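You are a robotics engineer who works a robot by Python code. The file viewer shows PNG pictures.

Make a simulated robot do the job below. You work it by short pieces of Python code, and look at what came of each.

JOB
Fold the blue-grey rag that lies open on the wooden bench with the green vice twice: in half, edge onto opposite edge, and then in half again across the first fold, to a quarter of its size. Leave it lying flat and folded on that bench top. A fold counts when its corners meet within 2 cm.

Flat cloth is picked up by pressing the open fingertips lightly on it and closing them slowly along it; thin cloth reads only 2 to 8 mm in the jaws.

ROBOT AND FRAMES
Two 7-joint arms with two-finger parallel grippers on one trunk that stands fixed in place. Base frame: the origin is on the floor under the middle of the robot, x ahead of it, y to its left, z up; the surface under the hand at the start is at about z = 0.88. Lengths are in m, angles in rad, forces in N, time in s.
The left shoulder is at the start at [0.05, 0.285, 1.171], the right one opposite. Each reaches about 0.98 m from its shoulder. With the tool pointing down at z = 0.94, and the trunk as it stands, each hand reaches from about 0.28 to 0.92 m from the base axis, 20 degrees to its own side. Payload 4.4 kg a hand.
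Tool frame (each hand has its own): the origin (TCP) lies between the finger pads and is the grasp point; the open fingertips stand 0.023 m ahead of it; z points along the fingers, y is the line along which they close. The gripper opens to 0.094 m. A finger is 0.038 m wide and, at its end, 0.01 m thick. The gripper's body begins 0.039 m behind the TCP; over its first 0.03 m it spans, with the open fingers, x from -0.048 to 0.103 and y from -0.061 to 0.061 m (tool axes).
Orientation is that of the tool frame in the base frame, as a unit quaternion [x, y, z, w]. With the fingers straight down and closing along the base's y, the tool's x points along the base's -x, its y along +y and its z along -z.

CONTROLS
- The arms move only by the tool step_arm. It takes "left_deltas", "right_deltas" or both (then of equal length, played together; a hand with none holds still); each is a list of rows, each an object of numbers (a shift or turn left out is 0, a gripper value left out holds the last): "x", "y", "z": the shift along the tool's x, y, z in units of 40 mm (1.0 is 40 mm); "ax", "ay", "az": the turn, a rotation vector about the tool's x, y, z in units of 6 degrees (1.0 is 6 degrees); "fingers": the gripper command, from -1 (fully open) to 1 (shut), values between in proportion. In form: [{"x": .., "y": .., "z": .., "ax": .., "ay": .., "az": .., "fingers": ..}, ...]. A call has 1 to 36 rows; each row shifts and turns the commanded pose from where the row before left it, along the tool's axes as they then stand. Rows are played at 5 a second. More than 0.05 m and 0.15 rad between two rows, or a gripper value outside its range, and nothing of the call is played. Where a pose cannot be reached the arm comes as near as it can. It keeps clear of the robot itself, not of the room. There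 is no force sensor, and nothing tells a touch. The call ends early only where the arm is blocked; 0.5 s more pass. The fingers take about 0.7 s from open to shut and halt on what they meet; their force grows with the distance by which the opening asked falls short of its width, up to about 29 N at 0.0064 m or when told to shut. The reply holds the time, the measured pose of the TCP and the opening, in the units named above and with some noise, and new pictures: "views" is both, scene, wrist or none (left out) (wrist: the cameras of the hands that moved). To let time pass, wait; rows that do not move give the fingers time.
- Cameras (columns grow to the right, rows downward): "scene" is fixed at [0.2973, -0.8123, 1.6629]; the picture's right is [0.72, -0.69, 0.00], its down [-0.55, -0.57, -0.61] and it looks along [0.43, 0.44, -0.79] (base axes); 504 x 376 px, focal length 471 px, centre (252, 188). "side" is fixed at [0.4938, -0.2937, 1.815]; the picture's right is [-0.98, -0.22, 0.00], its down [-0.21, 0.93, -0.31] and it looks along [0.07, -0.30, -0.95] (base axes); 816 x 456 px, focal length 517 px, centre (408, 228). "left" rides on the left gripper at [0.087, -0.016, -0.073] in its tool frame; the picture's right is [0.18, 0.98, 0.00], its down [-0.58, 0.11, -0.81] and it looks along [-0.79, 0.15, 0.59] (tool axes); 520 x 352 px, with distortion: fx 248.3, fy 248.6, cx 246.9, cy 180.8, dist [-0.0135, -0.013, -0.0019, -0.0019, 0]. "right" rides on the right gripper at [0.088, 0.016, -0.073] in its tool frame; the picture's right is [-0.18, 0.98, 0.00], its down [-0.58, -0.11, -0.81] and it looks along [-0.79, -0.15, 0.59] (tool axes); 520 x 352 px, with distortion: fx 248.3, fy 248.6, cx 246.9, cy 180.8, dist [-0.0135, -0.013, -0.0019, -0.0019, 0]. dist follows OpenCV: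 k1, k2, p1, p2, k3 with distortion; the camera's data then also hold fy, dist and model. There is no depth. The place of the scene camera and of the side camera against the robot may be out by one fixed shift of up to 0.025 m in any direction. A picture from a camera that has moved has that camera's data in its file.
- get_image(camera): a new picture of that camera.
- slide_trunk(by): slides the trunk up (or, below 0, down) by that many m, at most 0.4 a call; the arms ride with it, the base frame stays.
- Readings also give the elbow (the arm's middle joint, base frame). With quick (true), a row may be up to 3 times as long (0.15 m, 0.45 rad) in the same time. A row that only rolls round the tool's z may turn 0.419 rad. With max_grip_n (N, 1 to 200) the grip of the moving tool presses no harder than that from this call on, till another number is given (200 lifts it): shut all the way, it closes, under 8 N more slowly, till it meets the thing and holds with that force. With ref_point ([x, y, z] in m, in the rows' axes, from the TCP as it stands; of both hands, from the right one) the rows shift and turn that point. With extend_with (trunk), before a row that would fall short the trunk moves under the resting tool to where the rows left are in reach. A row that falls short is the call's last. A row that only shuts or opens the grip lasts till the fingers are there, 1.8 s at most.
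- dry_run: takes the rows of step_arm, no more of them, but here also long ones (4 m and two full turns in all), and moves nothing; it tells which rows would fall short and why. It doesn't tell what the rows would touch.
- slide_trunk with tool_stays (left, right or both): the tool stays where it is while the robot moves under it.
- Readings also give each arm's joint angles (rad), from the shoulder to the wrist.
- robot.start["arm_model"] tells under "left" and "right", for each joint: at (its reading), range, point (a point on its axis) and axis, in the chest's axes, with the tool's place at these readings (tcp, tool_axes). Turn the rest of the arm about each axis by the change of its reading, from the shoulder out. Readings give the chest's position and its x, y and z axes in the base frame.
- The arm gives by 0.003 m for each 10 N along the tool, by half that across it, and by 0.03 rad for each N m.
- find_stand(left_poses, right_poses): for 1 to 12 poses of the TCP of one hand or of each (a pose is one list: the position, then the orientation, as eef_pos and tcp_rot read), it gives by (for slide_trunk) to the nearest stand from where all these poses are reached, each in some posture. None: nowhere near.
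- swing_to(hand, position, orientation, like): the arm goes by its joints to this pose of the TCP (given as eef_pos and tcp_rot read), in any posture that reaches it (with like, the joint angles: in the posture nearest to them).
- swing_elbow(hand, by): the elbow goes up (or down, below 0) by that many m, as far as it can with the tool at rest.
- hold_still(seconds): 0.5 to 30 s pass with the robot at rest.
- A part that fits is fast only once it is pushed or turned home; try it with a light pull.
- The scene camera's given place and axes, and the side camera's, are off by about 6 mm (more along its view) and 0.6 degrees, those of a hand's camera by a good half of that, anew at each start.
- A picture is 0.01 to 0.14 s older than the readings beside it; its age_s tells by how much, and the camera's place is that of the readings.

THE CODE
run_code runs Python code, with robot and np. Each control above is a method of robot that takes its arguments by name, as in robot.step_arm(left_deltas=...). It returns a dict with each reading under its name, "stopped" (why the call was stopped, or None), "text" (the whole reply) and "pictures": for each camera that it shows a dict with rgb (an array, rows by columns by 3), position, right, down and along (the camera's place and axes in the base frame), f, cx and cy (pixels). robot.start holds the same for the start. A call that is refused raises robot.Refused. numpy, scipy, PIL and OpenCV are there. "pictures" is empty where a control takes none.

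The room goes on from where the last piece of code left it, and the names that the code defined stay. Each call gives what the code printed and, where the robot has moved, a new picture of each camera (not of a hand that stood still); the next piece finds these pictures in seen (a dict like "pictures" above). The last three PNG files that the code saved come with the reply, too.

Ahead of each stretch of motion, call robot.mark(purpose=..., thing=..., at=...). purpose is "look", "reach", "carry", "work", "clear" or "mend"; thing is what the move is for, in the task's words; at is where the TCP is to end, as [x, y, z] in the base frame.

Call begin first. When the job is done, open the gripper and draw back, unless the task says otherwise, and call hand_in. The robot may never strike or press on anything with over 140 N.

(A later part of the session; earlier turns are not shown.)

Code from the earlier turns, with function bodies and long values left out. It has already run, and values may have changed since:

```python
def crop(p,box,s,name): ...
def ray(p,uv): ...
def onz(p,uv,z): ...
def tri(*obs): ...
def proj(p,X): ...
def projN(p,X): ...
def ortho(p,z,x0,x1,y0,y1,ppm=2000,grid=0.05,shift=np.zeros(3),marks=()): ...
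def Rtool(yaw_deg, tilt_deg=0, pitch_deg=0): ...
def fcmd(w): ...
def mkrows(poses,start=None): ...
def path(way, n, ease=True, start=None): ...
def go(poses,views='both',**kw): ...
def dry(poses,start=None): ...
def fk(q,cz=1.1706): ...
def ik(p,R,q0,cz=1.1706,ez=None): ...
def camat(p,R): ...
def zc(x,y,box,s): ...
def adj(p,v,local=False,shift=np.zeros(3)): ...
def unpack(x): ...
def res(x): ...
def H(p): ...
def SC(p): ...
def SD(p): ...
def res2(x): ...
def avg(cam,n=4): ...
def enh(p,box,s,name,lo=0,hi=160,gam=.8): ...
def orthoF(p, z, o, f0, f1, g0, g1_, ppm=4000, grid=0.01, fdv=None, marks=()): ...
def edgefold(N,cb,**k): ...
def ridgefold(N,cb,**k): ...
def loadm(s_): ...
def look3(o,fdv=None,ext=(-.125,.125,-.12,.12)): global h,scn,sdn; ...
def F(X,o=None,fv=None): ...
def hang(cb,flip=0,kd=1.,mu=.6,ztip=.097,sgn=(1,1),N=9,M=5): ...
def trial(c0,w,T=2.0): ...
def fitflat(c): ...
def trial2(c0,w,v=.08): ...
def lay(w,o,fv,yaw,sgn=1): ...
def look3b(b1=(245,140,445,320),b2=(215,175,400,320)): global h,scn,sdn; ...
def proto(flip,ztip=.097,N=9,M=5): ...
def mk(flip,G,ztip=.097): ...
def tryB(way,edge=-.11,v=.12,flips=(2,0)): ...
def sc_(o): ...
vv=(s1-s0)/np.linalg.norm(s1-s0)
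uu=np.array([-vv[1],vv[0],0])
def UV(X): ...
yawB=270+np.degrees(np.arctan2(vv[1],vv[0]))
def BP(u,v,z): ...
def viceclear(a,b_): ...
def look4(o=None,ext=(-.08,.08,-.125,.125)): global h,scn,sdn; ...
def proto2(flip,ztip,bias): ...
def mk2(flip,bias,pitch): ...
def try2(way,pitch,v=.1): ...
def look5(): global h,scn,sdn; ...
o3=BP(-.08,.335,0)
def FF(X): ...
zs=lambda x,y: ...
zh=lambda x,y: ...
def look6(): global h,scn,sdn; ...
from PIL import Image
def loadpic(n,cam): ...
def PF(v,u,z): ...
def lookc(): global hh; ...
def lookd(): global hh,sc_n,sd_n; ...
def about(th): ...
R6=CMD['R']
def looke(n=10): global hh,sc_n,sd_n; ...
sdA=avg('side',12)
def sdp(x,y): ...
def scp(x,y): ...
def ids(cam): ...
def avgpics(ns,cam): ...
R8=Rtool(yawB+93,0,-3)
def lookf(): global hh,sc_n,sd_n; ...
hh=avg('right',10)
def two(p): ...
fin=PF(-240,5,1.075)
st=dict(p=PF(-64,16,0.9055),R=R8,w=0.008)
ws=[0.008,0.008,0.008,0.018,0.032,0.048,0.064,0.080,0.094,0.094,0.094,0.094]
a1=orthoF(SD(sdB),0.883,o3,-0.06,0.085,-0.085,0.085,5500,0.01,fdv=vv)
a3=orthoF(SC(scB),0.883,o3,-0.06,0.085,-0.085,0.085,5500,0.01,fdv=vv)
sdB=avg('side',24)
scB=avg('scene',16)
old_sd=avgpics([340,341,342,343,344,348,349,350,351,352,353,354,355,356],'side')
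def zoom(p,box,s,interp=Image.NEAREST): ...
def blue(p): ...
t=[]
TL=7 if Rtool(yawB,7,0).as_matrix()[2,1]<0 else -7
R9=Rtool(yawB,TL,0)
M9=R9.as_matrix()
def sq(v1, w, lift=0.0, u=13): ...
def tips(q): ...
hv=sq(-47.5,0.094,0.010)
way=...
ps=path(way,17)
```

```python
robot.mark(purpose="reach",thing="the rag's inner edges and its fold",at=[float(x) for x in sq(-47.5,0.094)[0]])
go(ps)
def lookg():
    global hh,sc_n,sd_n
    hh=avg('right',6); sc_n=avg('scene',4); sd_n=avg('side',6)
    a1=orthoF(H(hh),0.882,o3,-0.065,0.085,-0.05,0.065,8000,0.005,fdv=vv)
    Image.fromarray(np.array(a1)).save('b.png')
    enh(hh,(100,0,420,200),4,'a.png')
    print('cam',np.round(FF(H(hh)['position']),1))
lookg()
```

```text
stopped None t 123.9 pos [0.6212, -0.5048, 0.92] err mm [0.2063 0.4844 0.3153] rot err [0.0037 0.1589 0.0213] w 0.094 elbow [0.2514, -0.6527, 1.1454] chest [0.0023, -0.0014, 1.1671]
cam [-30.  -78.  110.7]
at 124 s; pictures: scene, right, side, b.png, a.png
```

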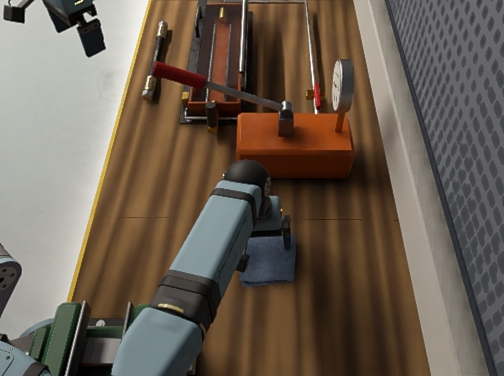

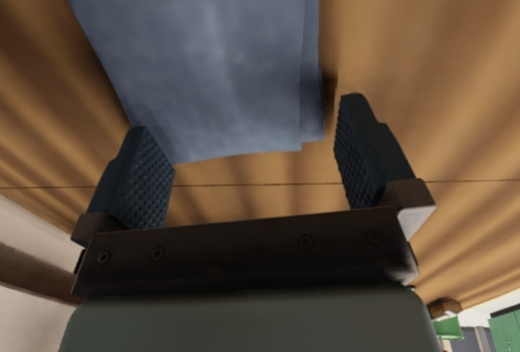

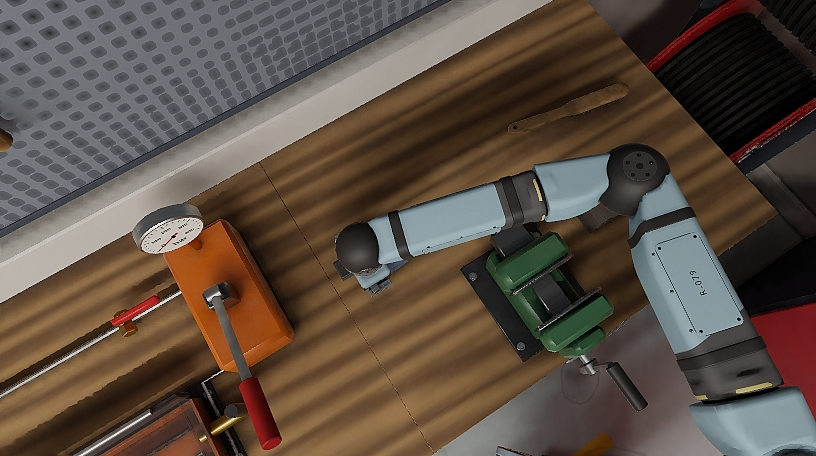

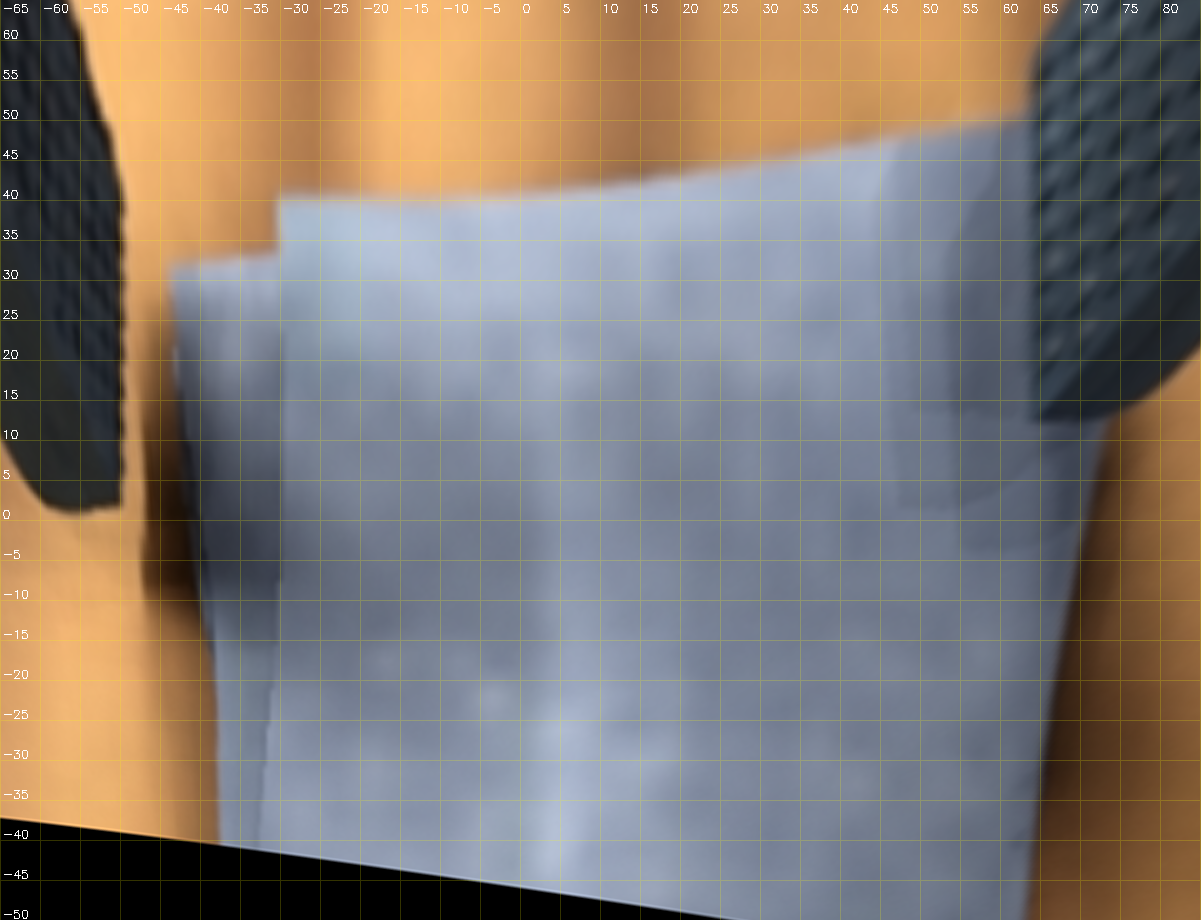

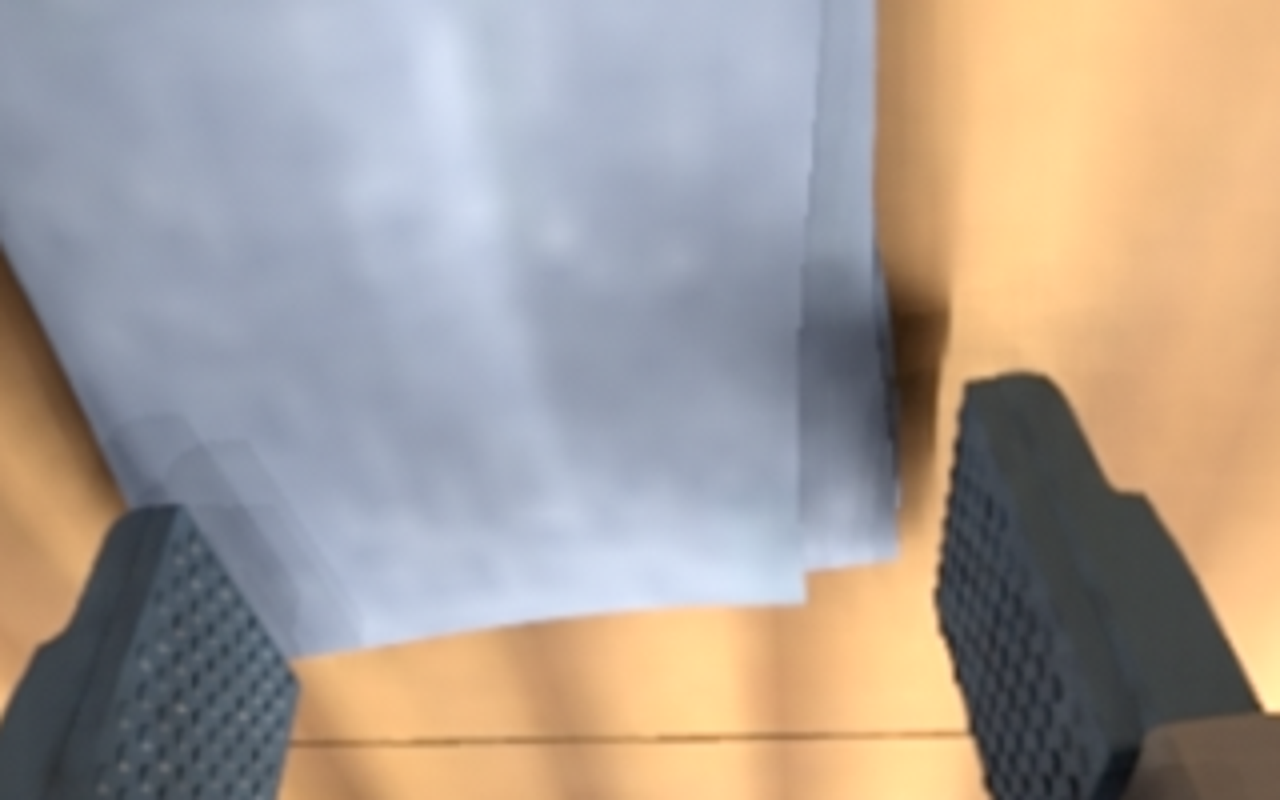

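```python
ps=[sq(-46.8,0.094,0.006),sq(-46.4,0.094,0.003),sq(-46.3,0.094,0.001),sq(-46.3,0.094,-0.0003)]
go(ps)
lookg()
```

```text
stopped None t 124.9 pos [0.621, -0.5059, 0.9102] err mm [-0.8391  0.2361  0.8153] rot err [ 0.0011  0.1524 -0.0844] w 0.094 elbow [0.2463, -0.6534, 1.1408] chest [0.0022, -0.0014, 1.1671]
cam [-28.8 -76.4  99.9]
at 125 s; pictures: scene, right, side, b.png, a.png
```

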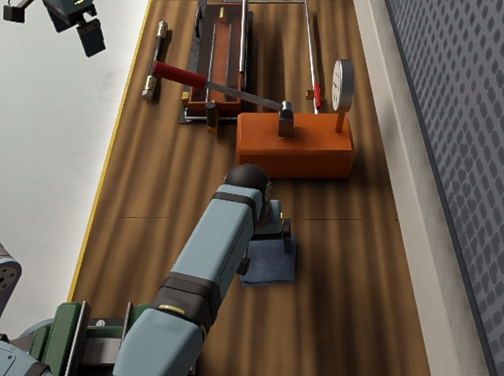

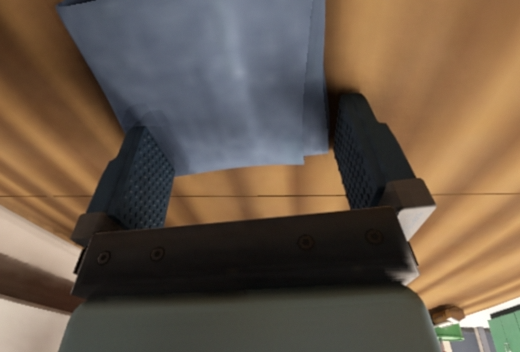

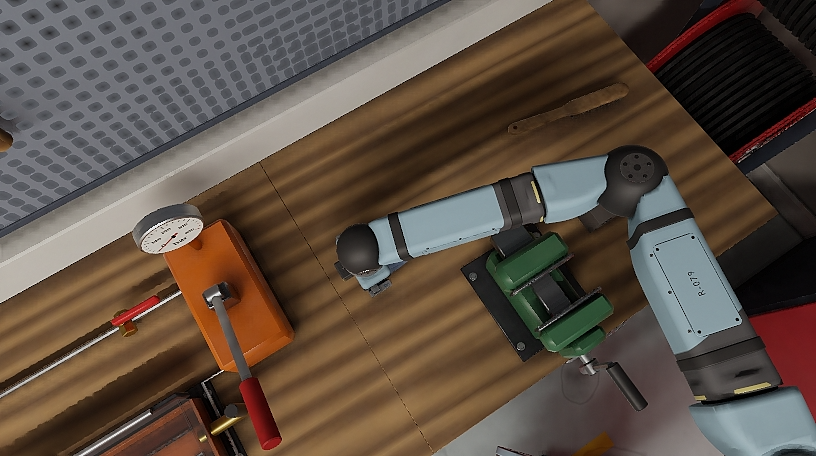

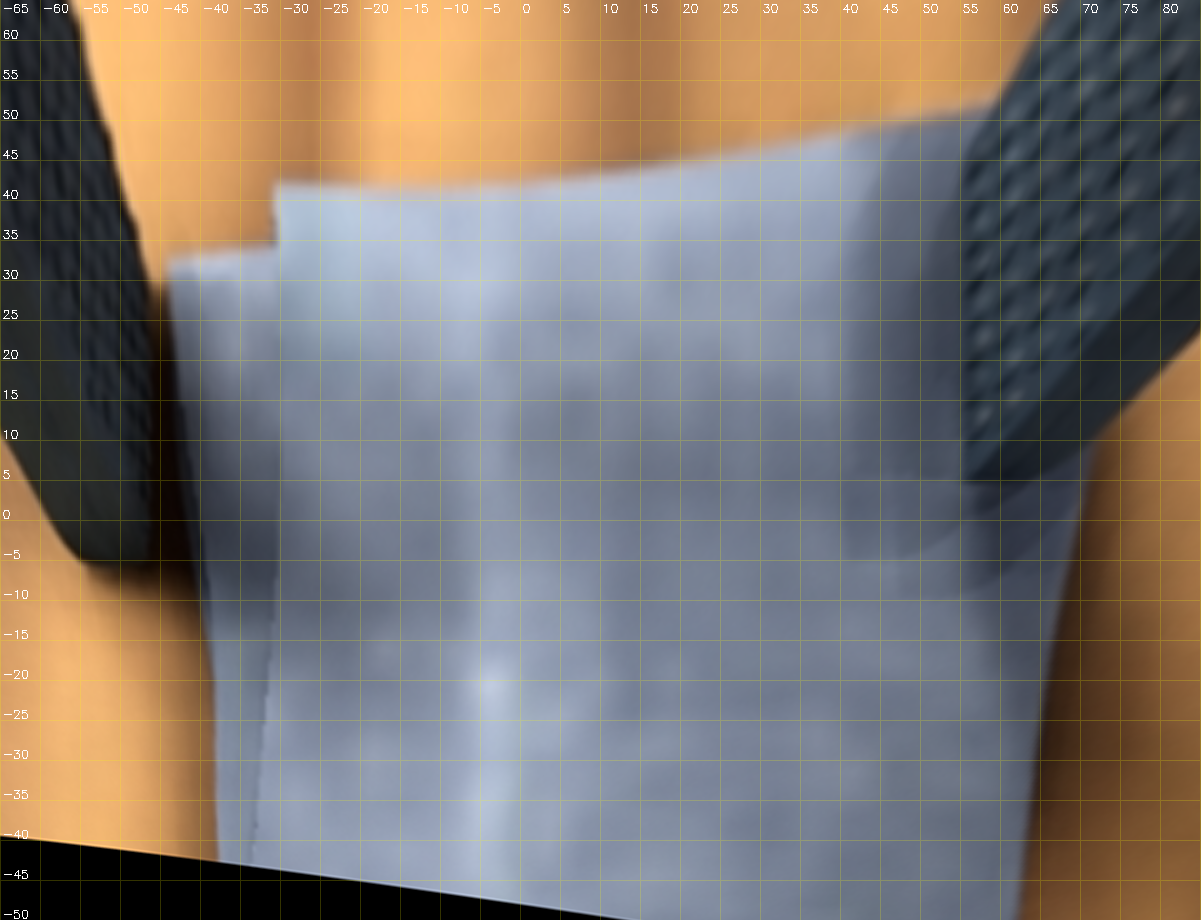

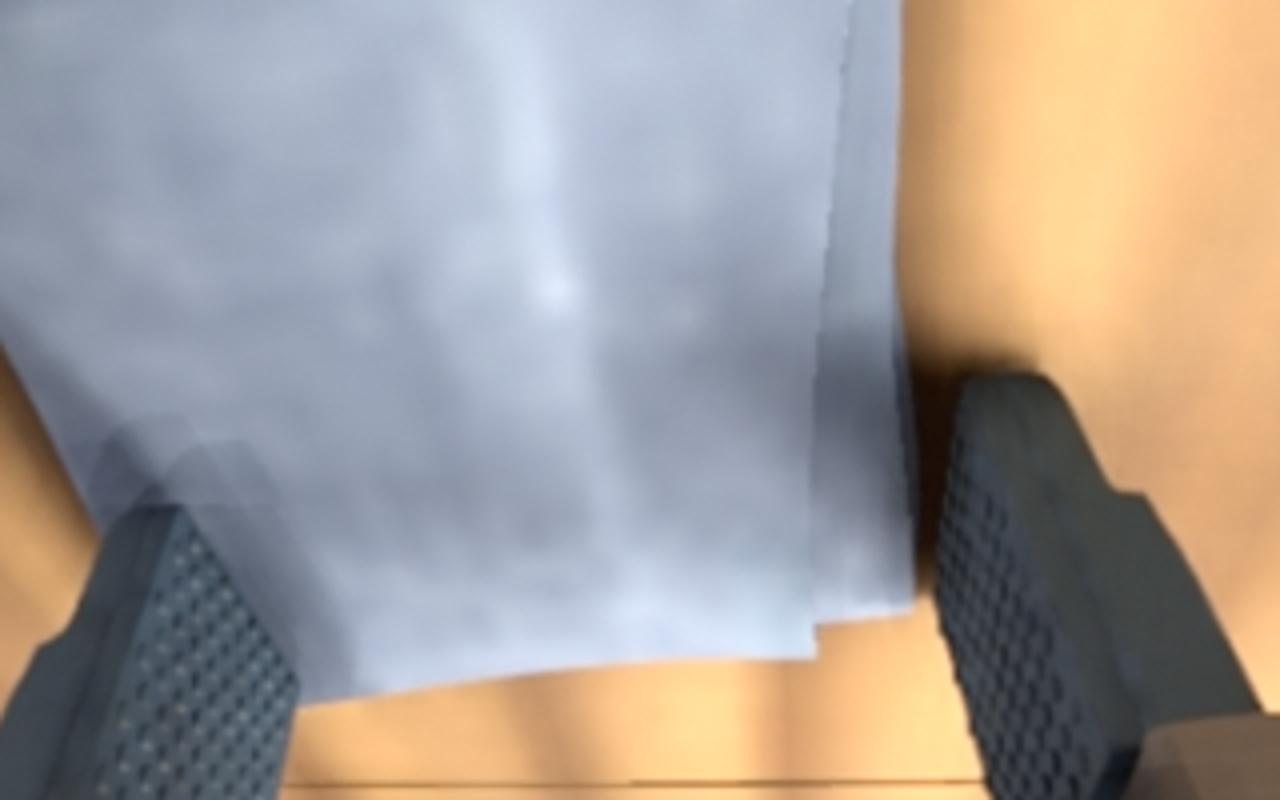

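```python
def sq2(v1,w,tl,lift=0.0,u=13):
    R=Rtool(yawB,tl,0); M=R.as_matrix()
    e=M@np.array([0,w/2,0.0234]); low=M@np.array([0,w/2+0.006,0.0234])
    p=PF(v1,u,0.88)-np.array([e[0],e[1],0]); p[2]=0.88+lift-low[2]
    return (p,R,w)
ps=[sq2(-46.3,0.094,6.4,-0.0002),sq2(-46.3,0.094,5.8,-0.0002),sq2(-42.3,0.090,5.9,-0.0002),sq2(-42.3,0.090,5.9,-0.0002),sq2(-38.3,0.086,6.0,-0.0002),sq2(-38.3,0.086,6.0,-0.0002)]
for q in ps: print(tips(q))
robot.mark(purpose="work",thing="square up the rag's corners",at=[float(x) for x in ps[-1][0]])
go(ps)
lookg()
```

```text
[[-46.3, 13.0, 0.5], [47.1, 13.0, 10.9]]
[[-46.3, 13.0, 0.4], [47.2, 13.0, 9.9]]
[[-42.3, 13.0, 0.4], [47.2, 13.0, 9.7]]
[[-42.3, 13.0, 0.4], [47.2, 13.0, 9.7]]
[[-38.3, 13.0, 0.4], [47.2, 13.0, 9.4]]
[[-38.3, 13.0, 0.4], [47.2, 13.0, 9.4]]
stopped None t 126.2 pos [0.6244, -0.5079, 0.9087] err mm [-0.6236  1.4446  0.5063] rot err [ 0.0242  0.1219 -0.0815] w 0.0837 elbow [0.2507, -0.6533, 1.1431] chest [0.0023, -0.0014, 1.1671]
cam [-23.2 -76.8  99.6]
at 126 s; pictures: scene, right, side, b.png, a.png
```

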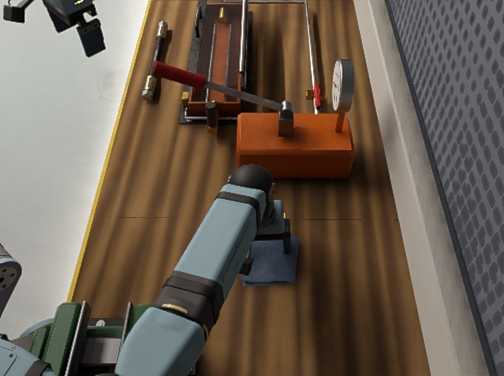

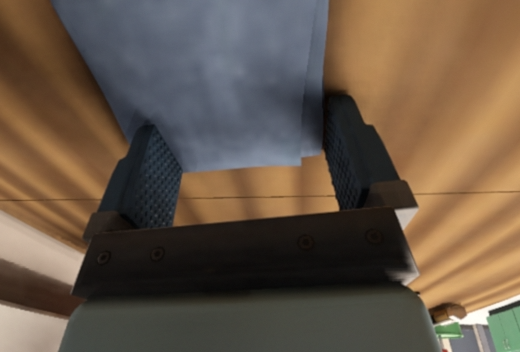

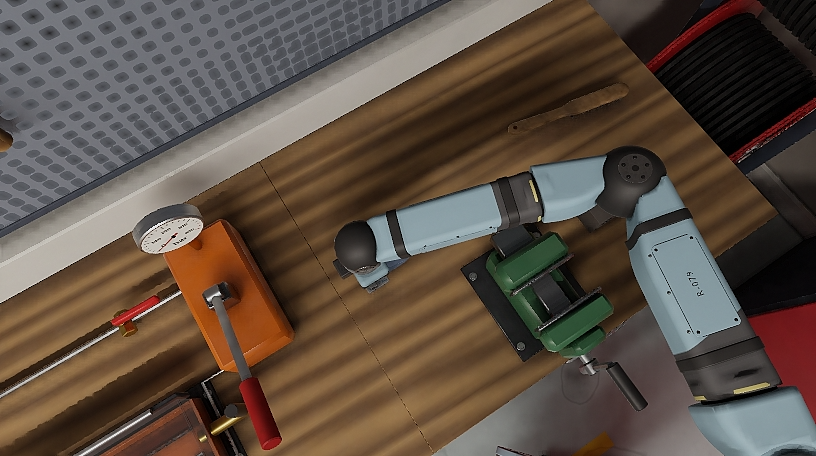

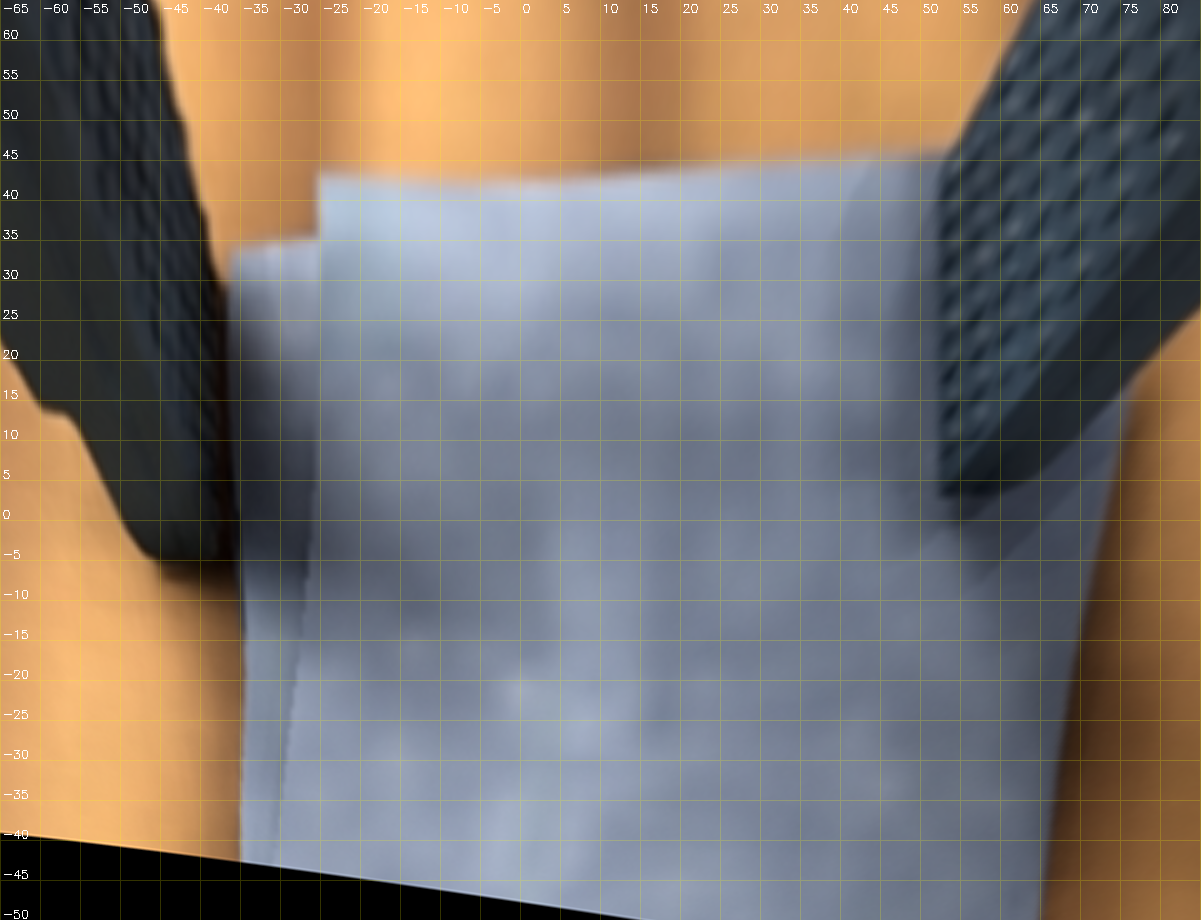

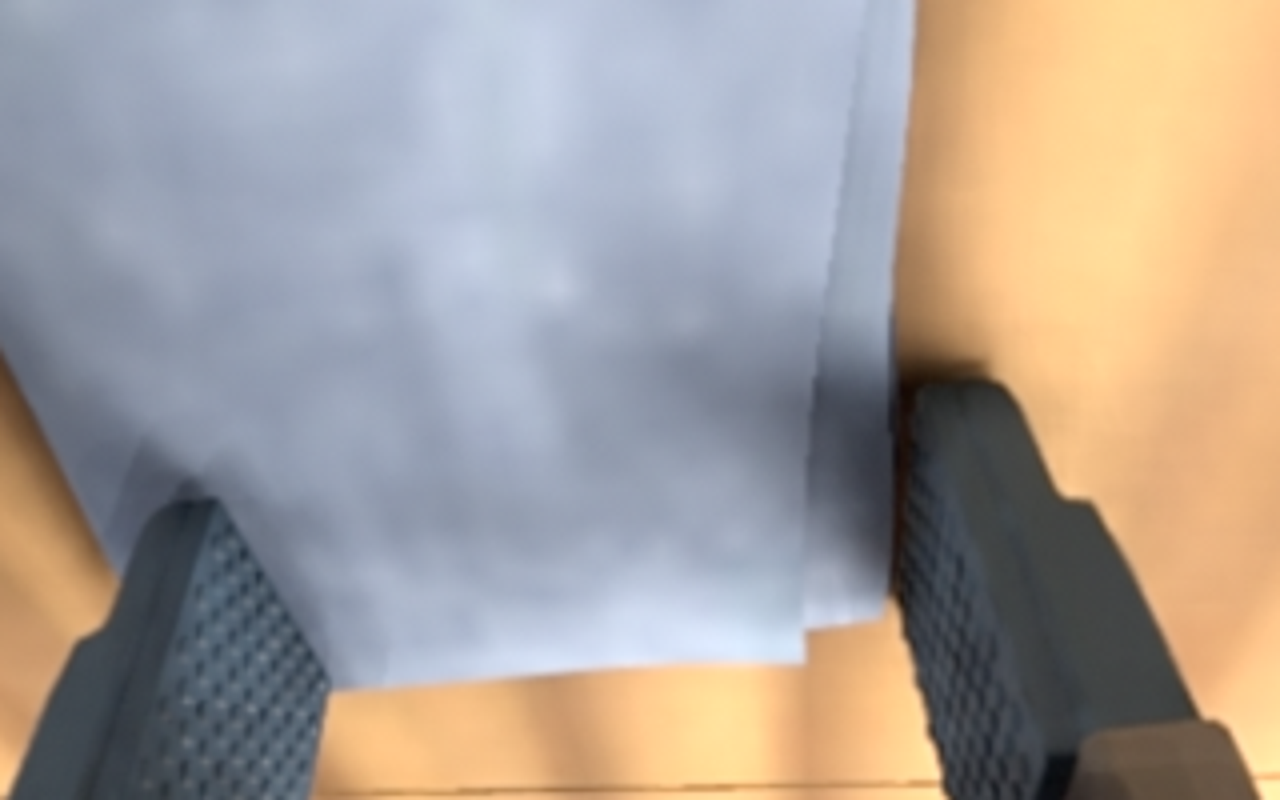

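```python
ps=[sq2(-37.3,0.0805,6.1,-0.0002),sq2(-37.0,0.0805,6.1,-0.0002),sq2(-36.7,0.077,6.3,-0.0002),sq2(-36.7,0.077,6.3,-0.0002)]
for q in ps: print(tips(q))
go(ps)
lookg()
```

```text
[[-37.3, 13.0, 0.4], [42.7, 13.0, 9.0]]
[[-37.0, 13.0, 0.4], [43.0, 13.0, 9.0]]
[[-36.7, 13.0, 0.5], [39.8, 13.0, 8.9]]
[[-36.7, 13.0, 0.5], [39.8, 13.0, 8.9]]
stopped None t 127.1 pos [0.6224, -0.5062, 0.9083] err mm [-0.497   1.002   0.3581] rot err [-0.2758  0.1217 -0.0818] w 0.0761 elbow [0.2506, -0.6522, 1.1399] chest [0.0022, -0.0014, 1.1671]
cam [-25.7 -76.5  99.3]
at 127 s; pictures: scene, right, side, b.png, a.png
```

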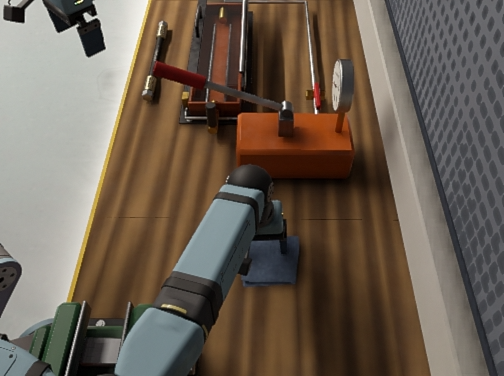

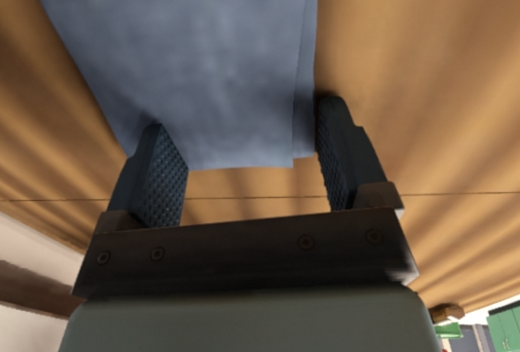

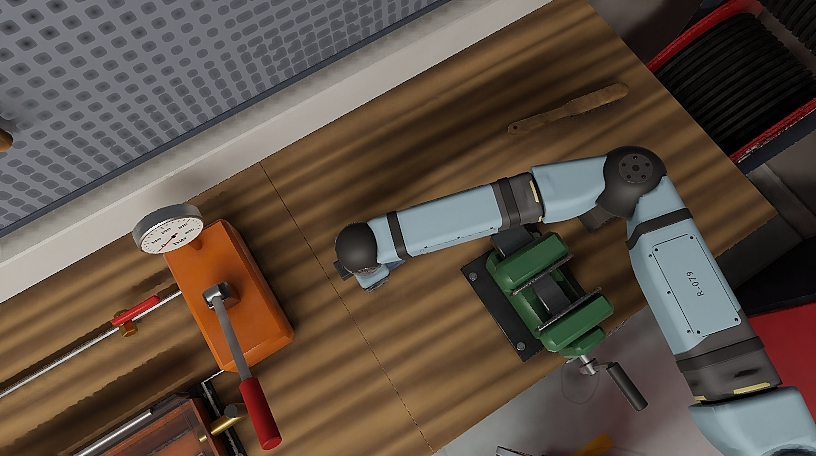

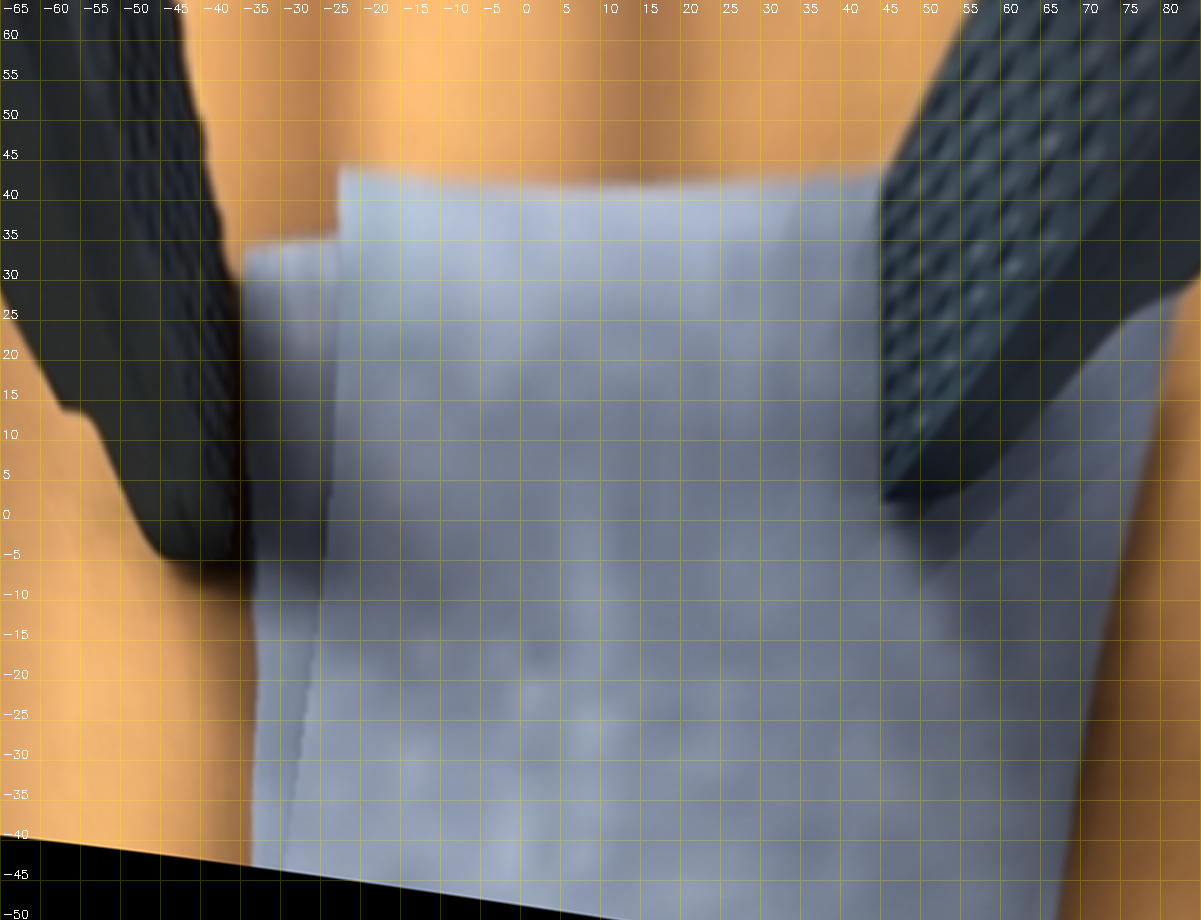

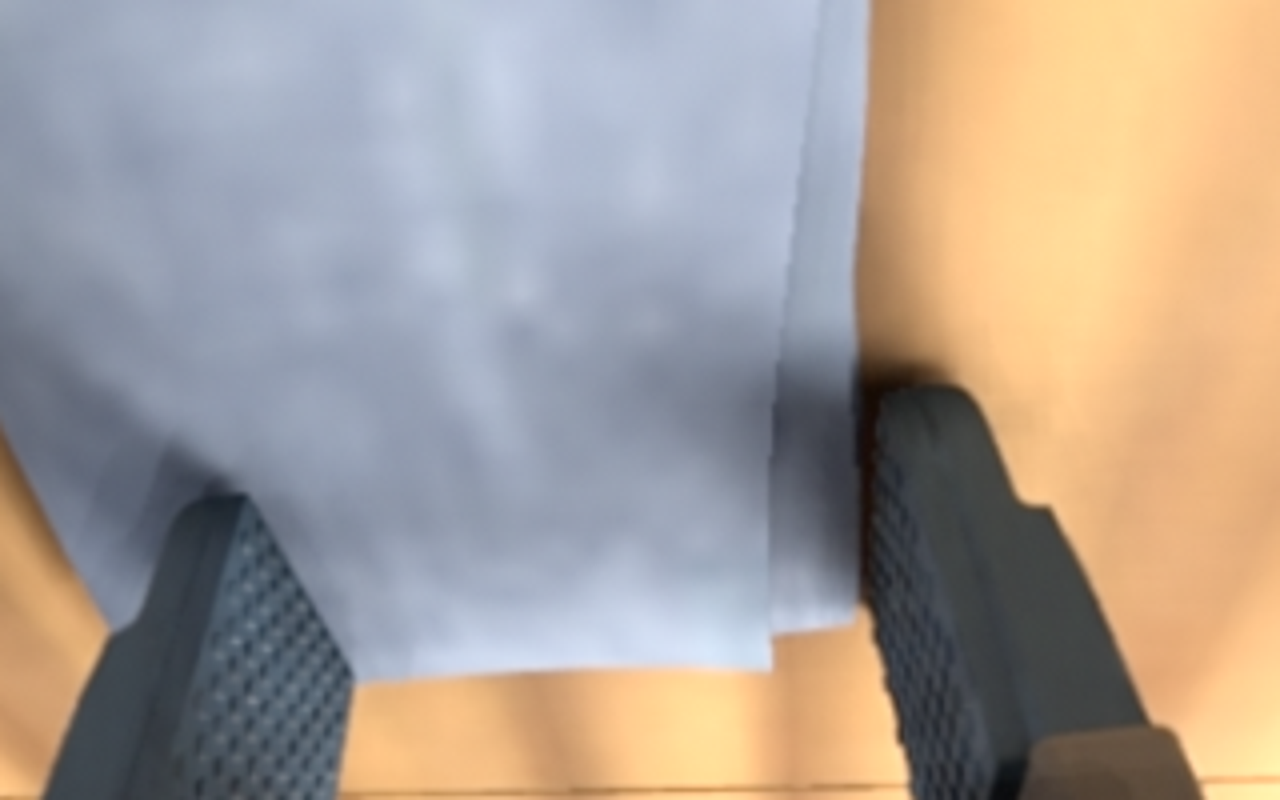

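```python
fin=PF(-240,5,1.075)
robot.mark(purpose="clear",thing="the folded rag",at=[float(x) for x in fin])
ps=[sq2(-38.5,0.077,6.5,0.0015),sq2(-42,0.077,6.5,0.008),sq2(-52,0.082,6,0.018),sq2(-70,0.088,5,0.028),sq2(-92,0.094,4,0.036),sq2(-112,0.094,3,0.042),sq2(-125,0.094,3,0.046)]
for q in ps: print(tips(q))
go(ps)
hh=avg('right',10); sd_n=avg('side',8); sc_n=avg('scene',6)
print('cam',np.round(FF(H(hh)['position']),1))
a1=orthoF(H(hh),0.881,o3,-0.05,-0.005,-0.01,0.055,14000,0.005,fdv=vv)
Image.fromarray(np.array(a1)).save('b.png')
c0_=proj(H(hh),PF(-30,25,0.883)); print(c0_)
x,y=int(c0_[0]),int(c0_[1])
enh(hh,(x-50,max(y-55,0),x+40,y+30),12,'a.png',hi=200)
a2=orthoF(SD(sd_n),0.883,o3,-0.06,0.09,-0.085,0.06,5500,0.01,fdv=vv)
Image.fromarray(np.array(a2)).save('c.png')
```

```text
[[-38.5, 13.0, 2.2], [38.0, 13.0, 10.9]]
[[-42.0, 13.0, 8.7], [34.5, 13.0, 17.4]]
[[-52.0, 13.0, 18.6], [29.6, 13.0, 27.2]]
[[-70.0, 13.0, 28.5], [17.7, 13.0, 36.2]]
[[-92.0, 13.0, 36.4], [1.8, 13.0, 43.0]]
[[-112.0, 13.0, 42.3], [-18.1, 13.0, 47.2]]
[[-125.0, 13.0, 46.3], [-31.1, 13.0, 51.2]]
stopped None t 129.0 pos [0.5681, -0.4516, 0.9532] err mm [0.3534 0.0362 1.0583] rot err [ 0.1048  0.2865 -0.0389] w 0.0937 elbow [0.2293, -0.6663, 1.1511] chest [0.0023, -0.0014, 1.1671]
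cam [-100.4  -78.2  142.9]
[185.0161 113.7301]
at 129 s; pictures: scene, right, side, b.png, a.png, c.png
```

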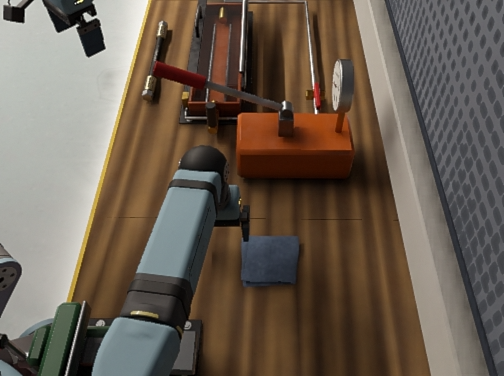

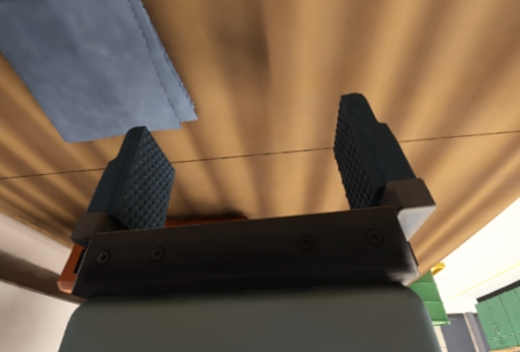

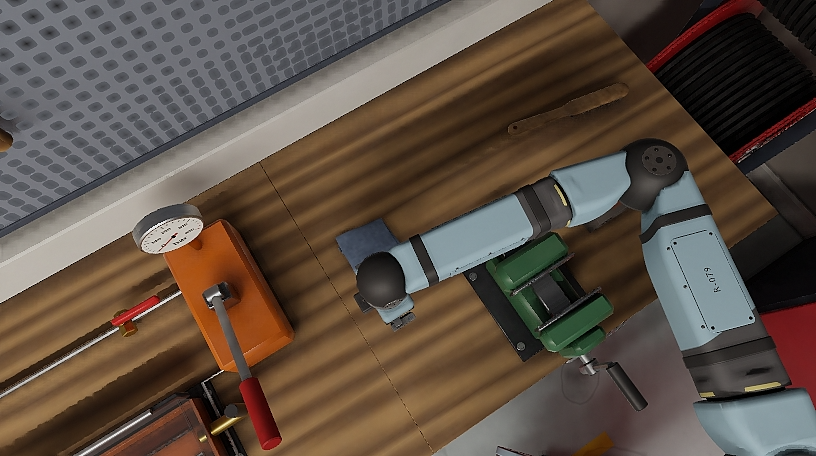

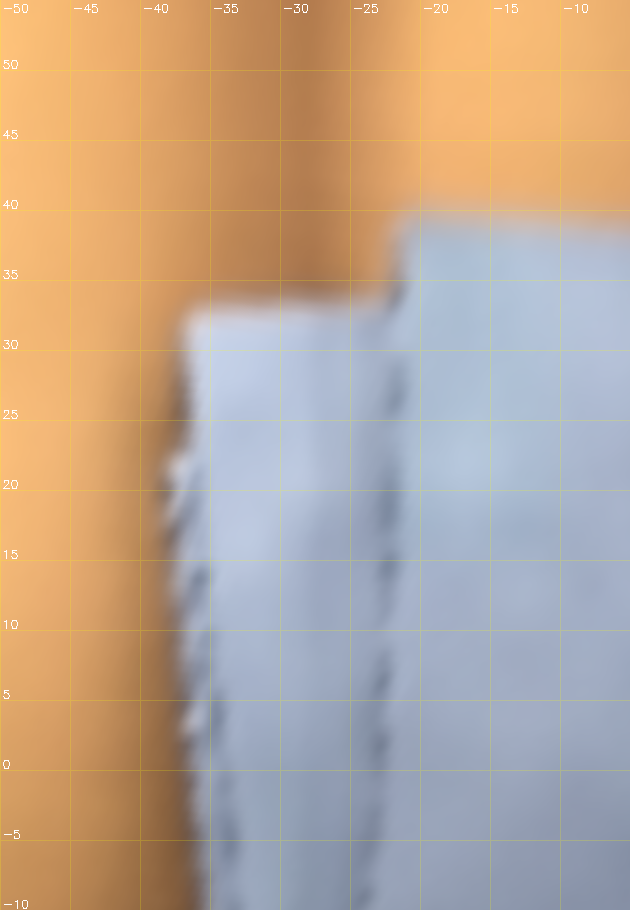

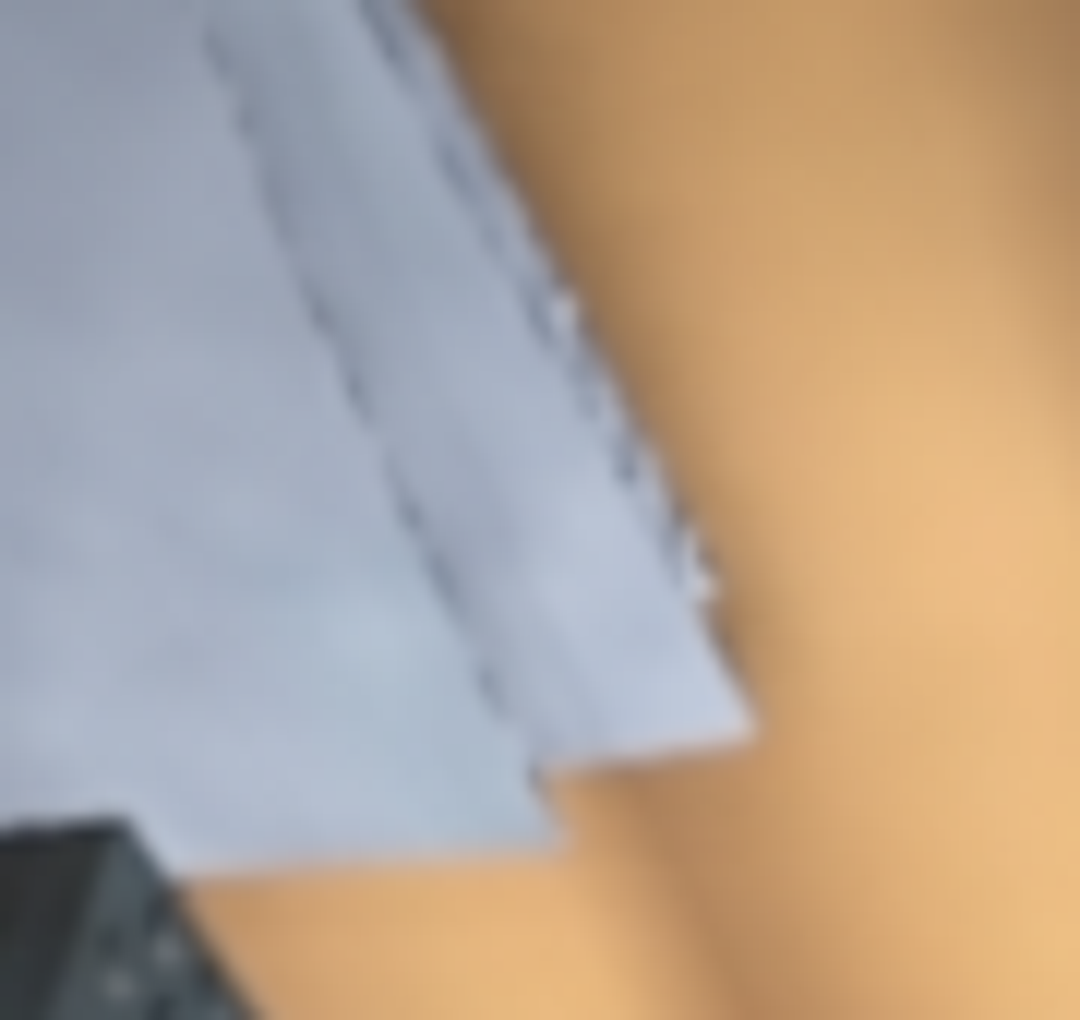

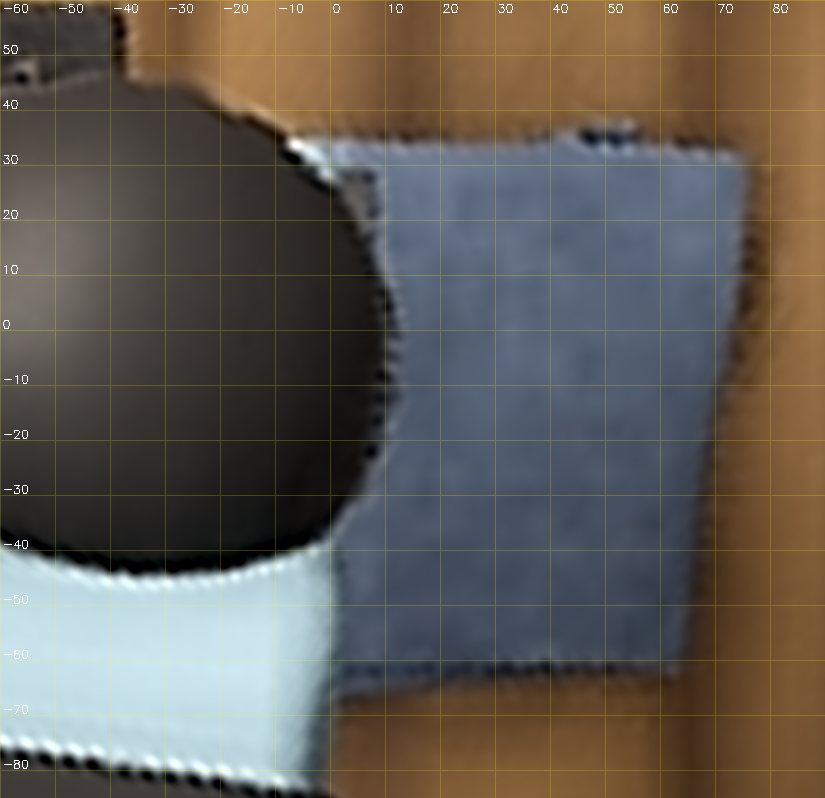

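```python
sc_n=avg('scene',12)
a3=orthoF(SC(sc_n),0.883,o3,-0.06,0.09,-0.085,0.06,6000,0.01,fdv=vv)
a4=orthoF(H(hh),0.883,o3,-0.06,0.09,-0.085,0.06,6000,0.01,fdv=vv)
Image.fromarray(np.hstack([np.array(a3),np.array(a4)])).save('a.png')
# vice outline, from an earlier picture pair in which it is not hidden
v1=loadpic(356,'side'); enh(v1,(450,205,630,375),6,'b.png')
enh(scB,(20,290,220,376),6,'c.png')
```

```text
at 129 s; pictures: a.png, b.png, c.png
```

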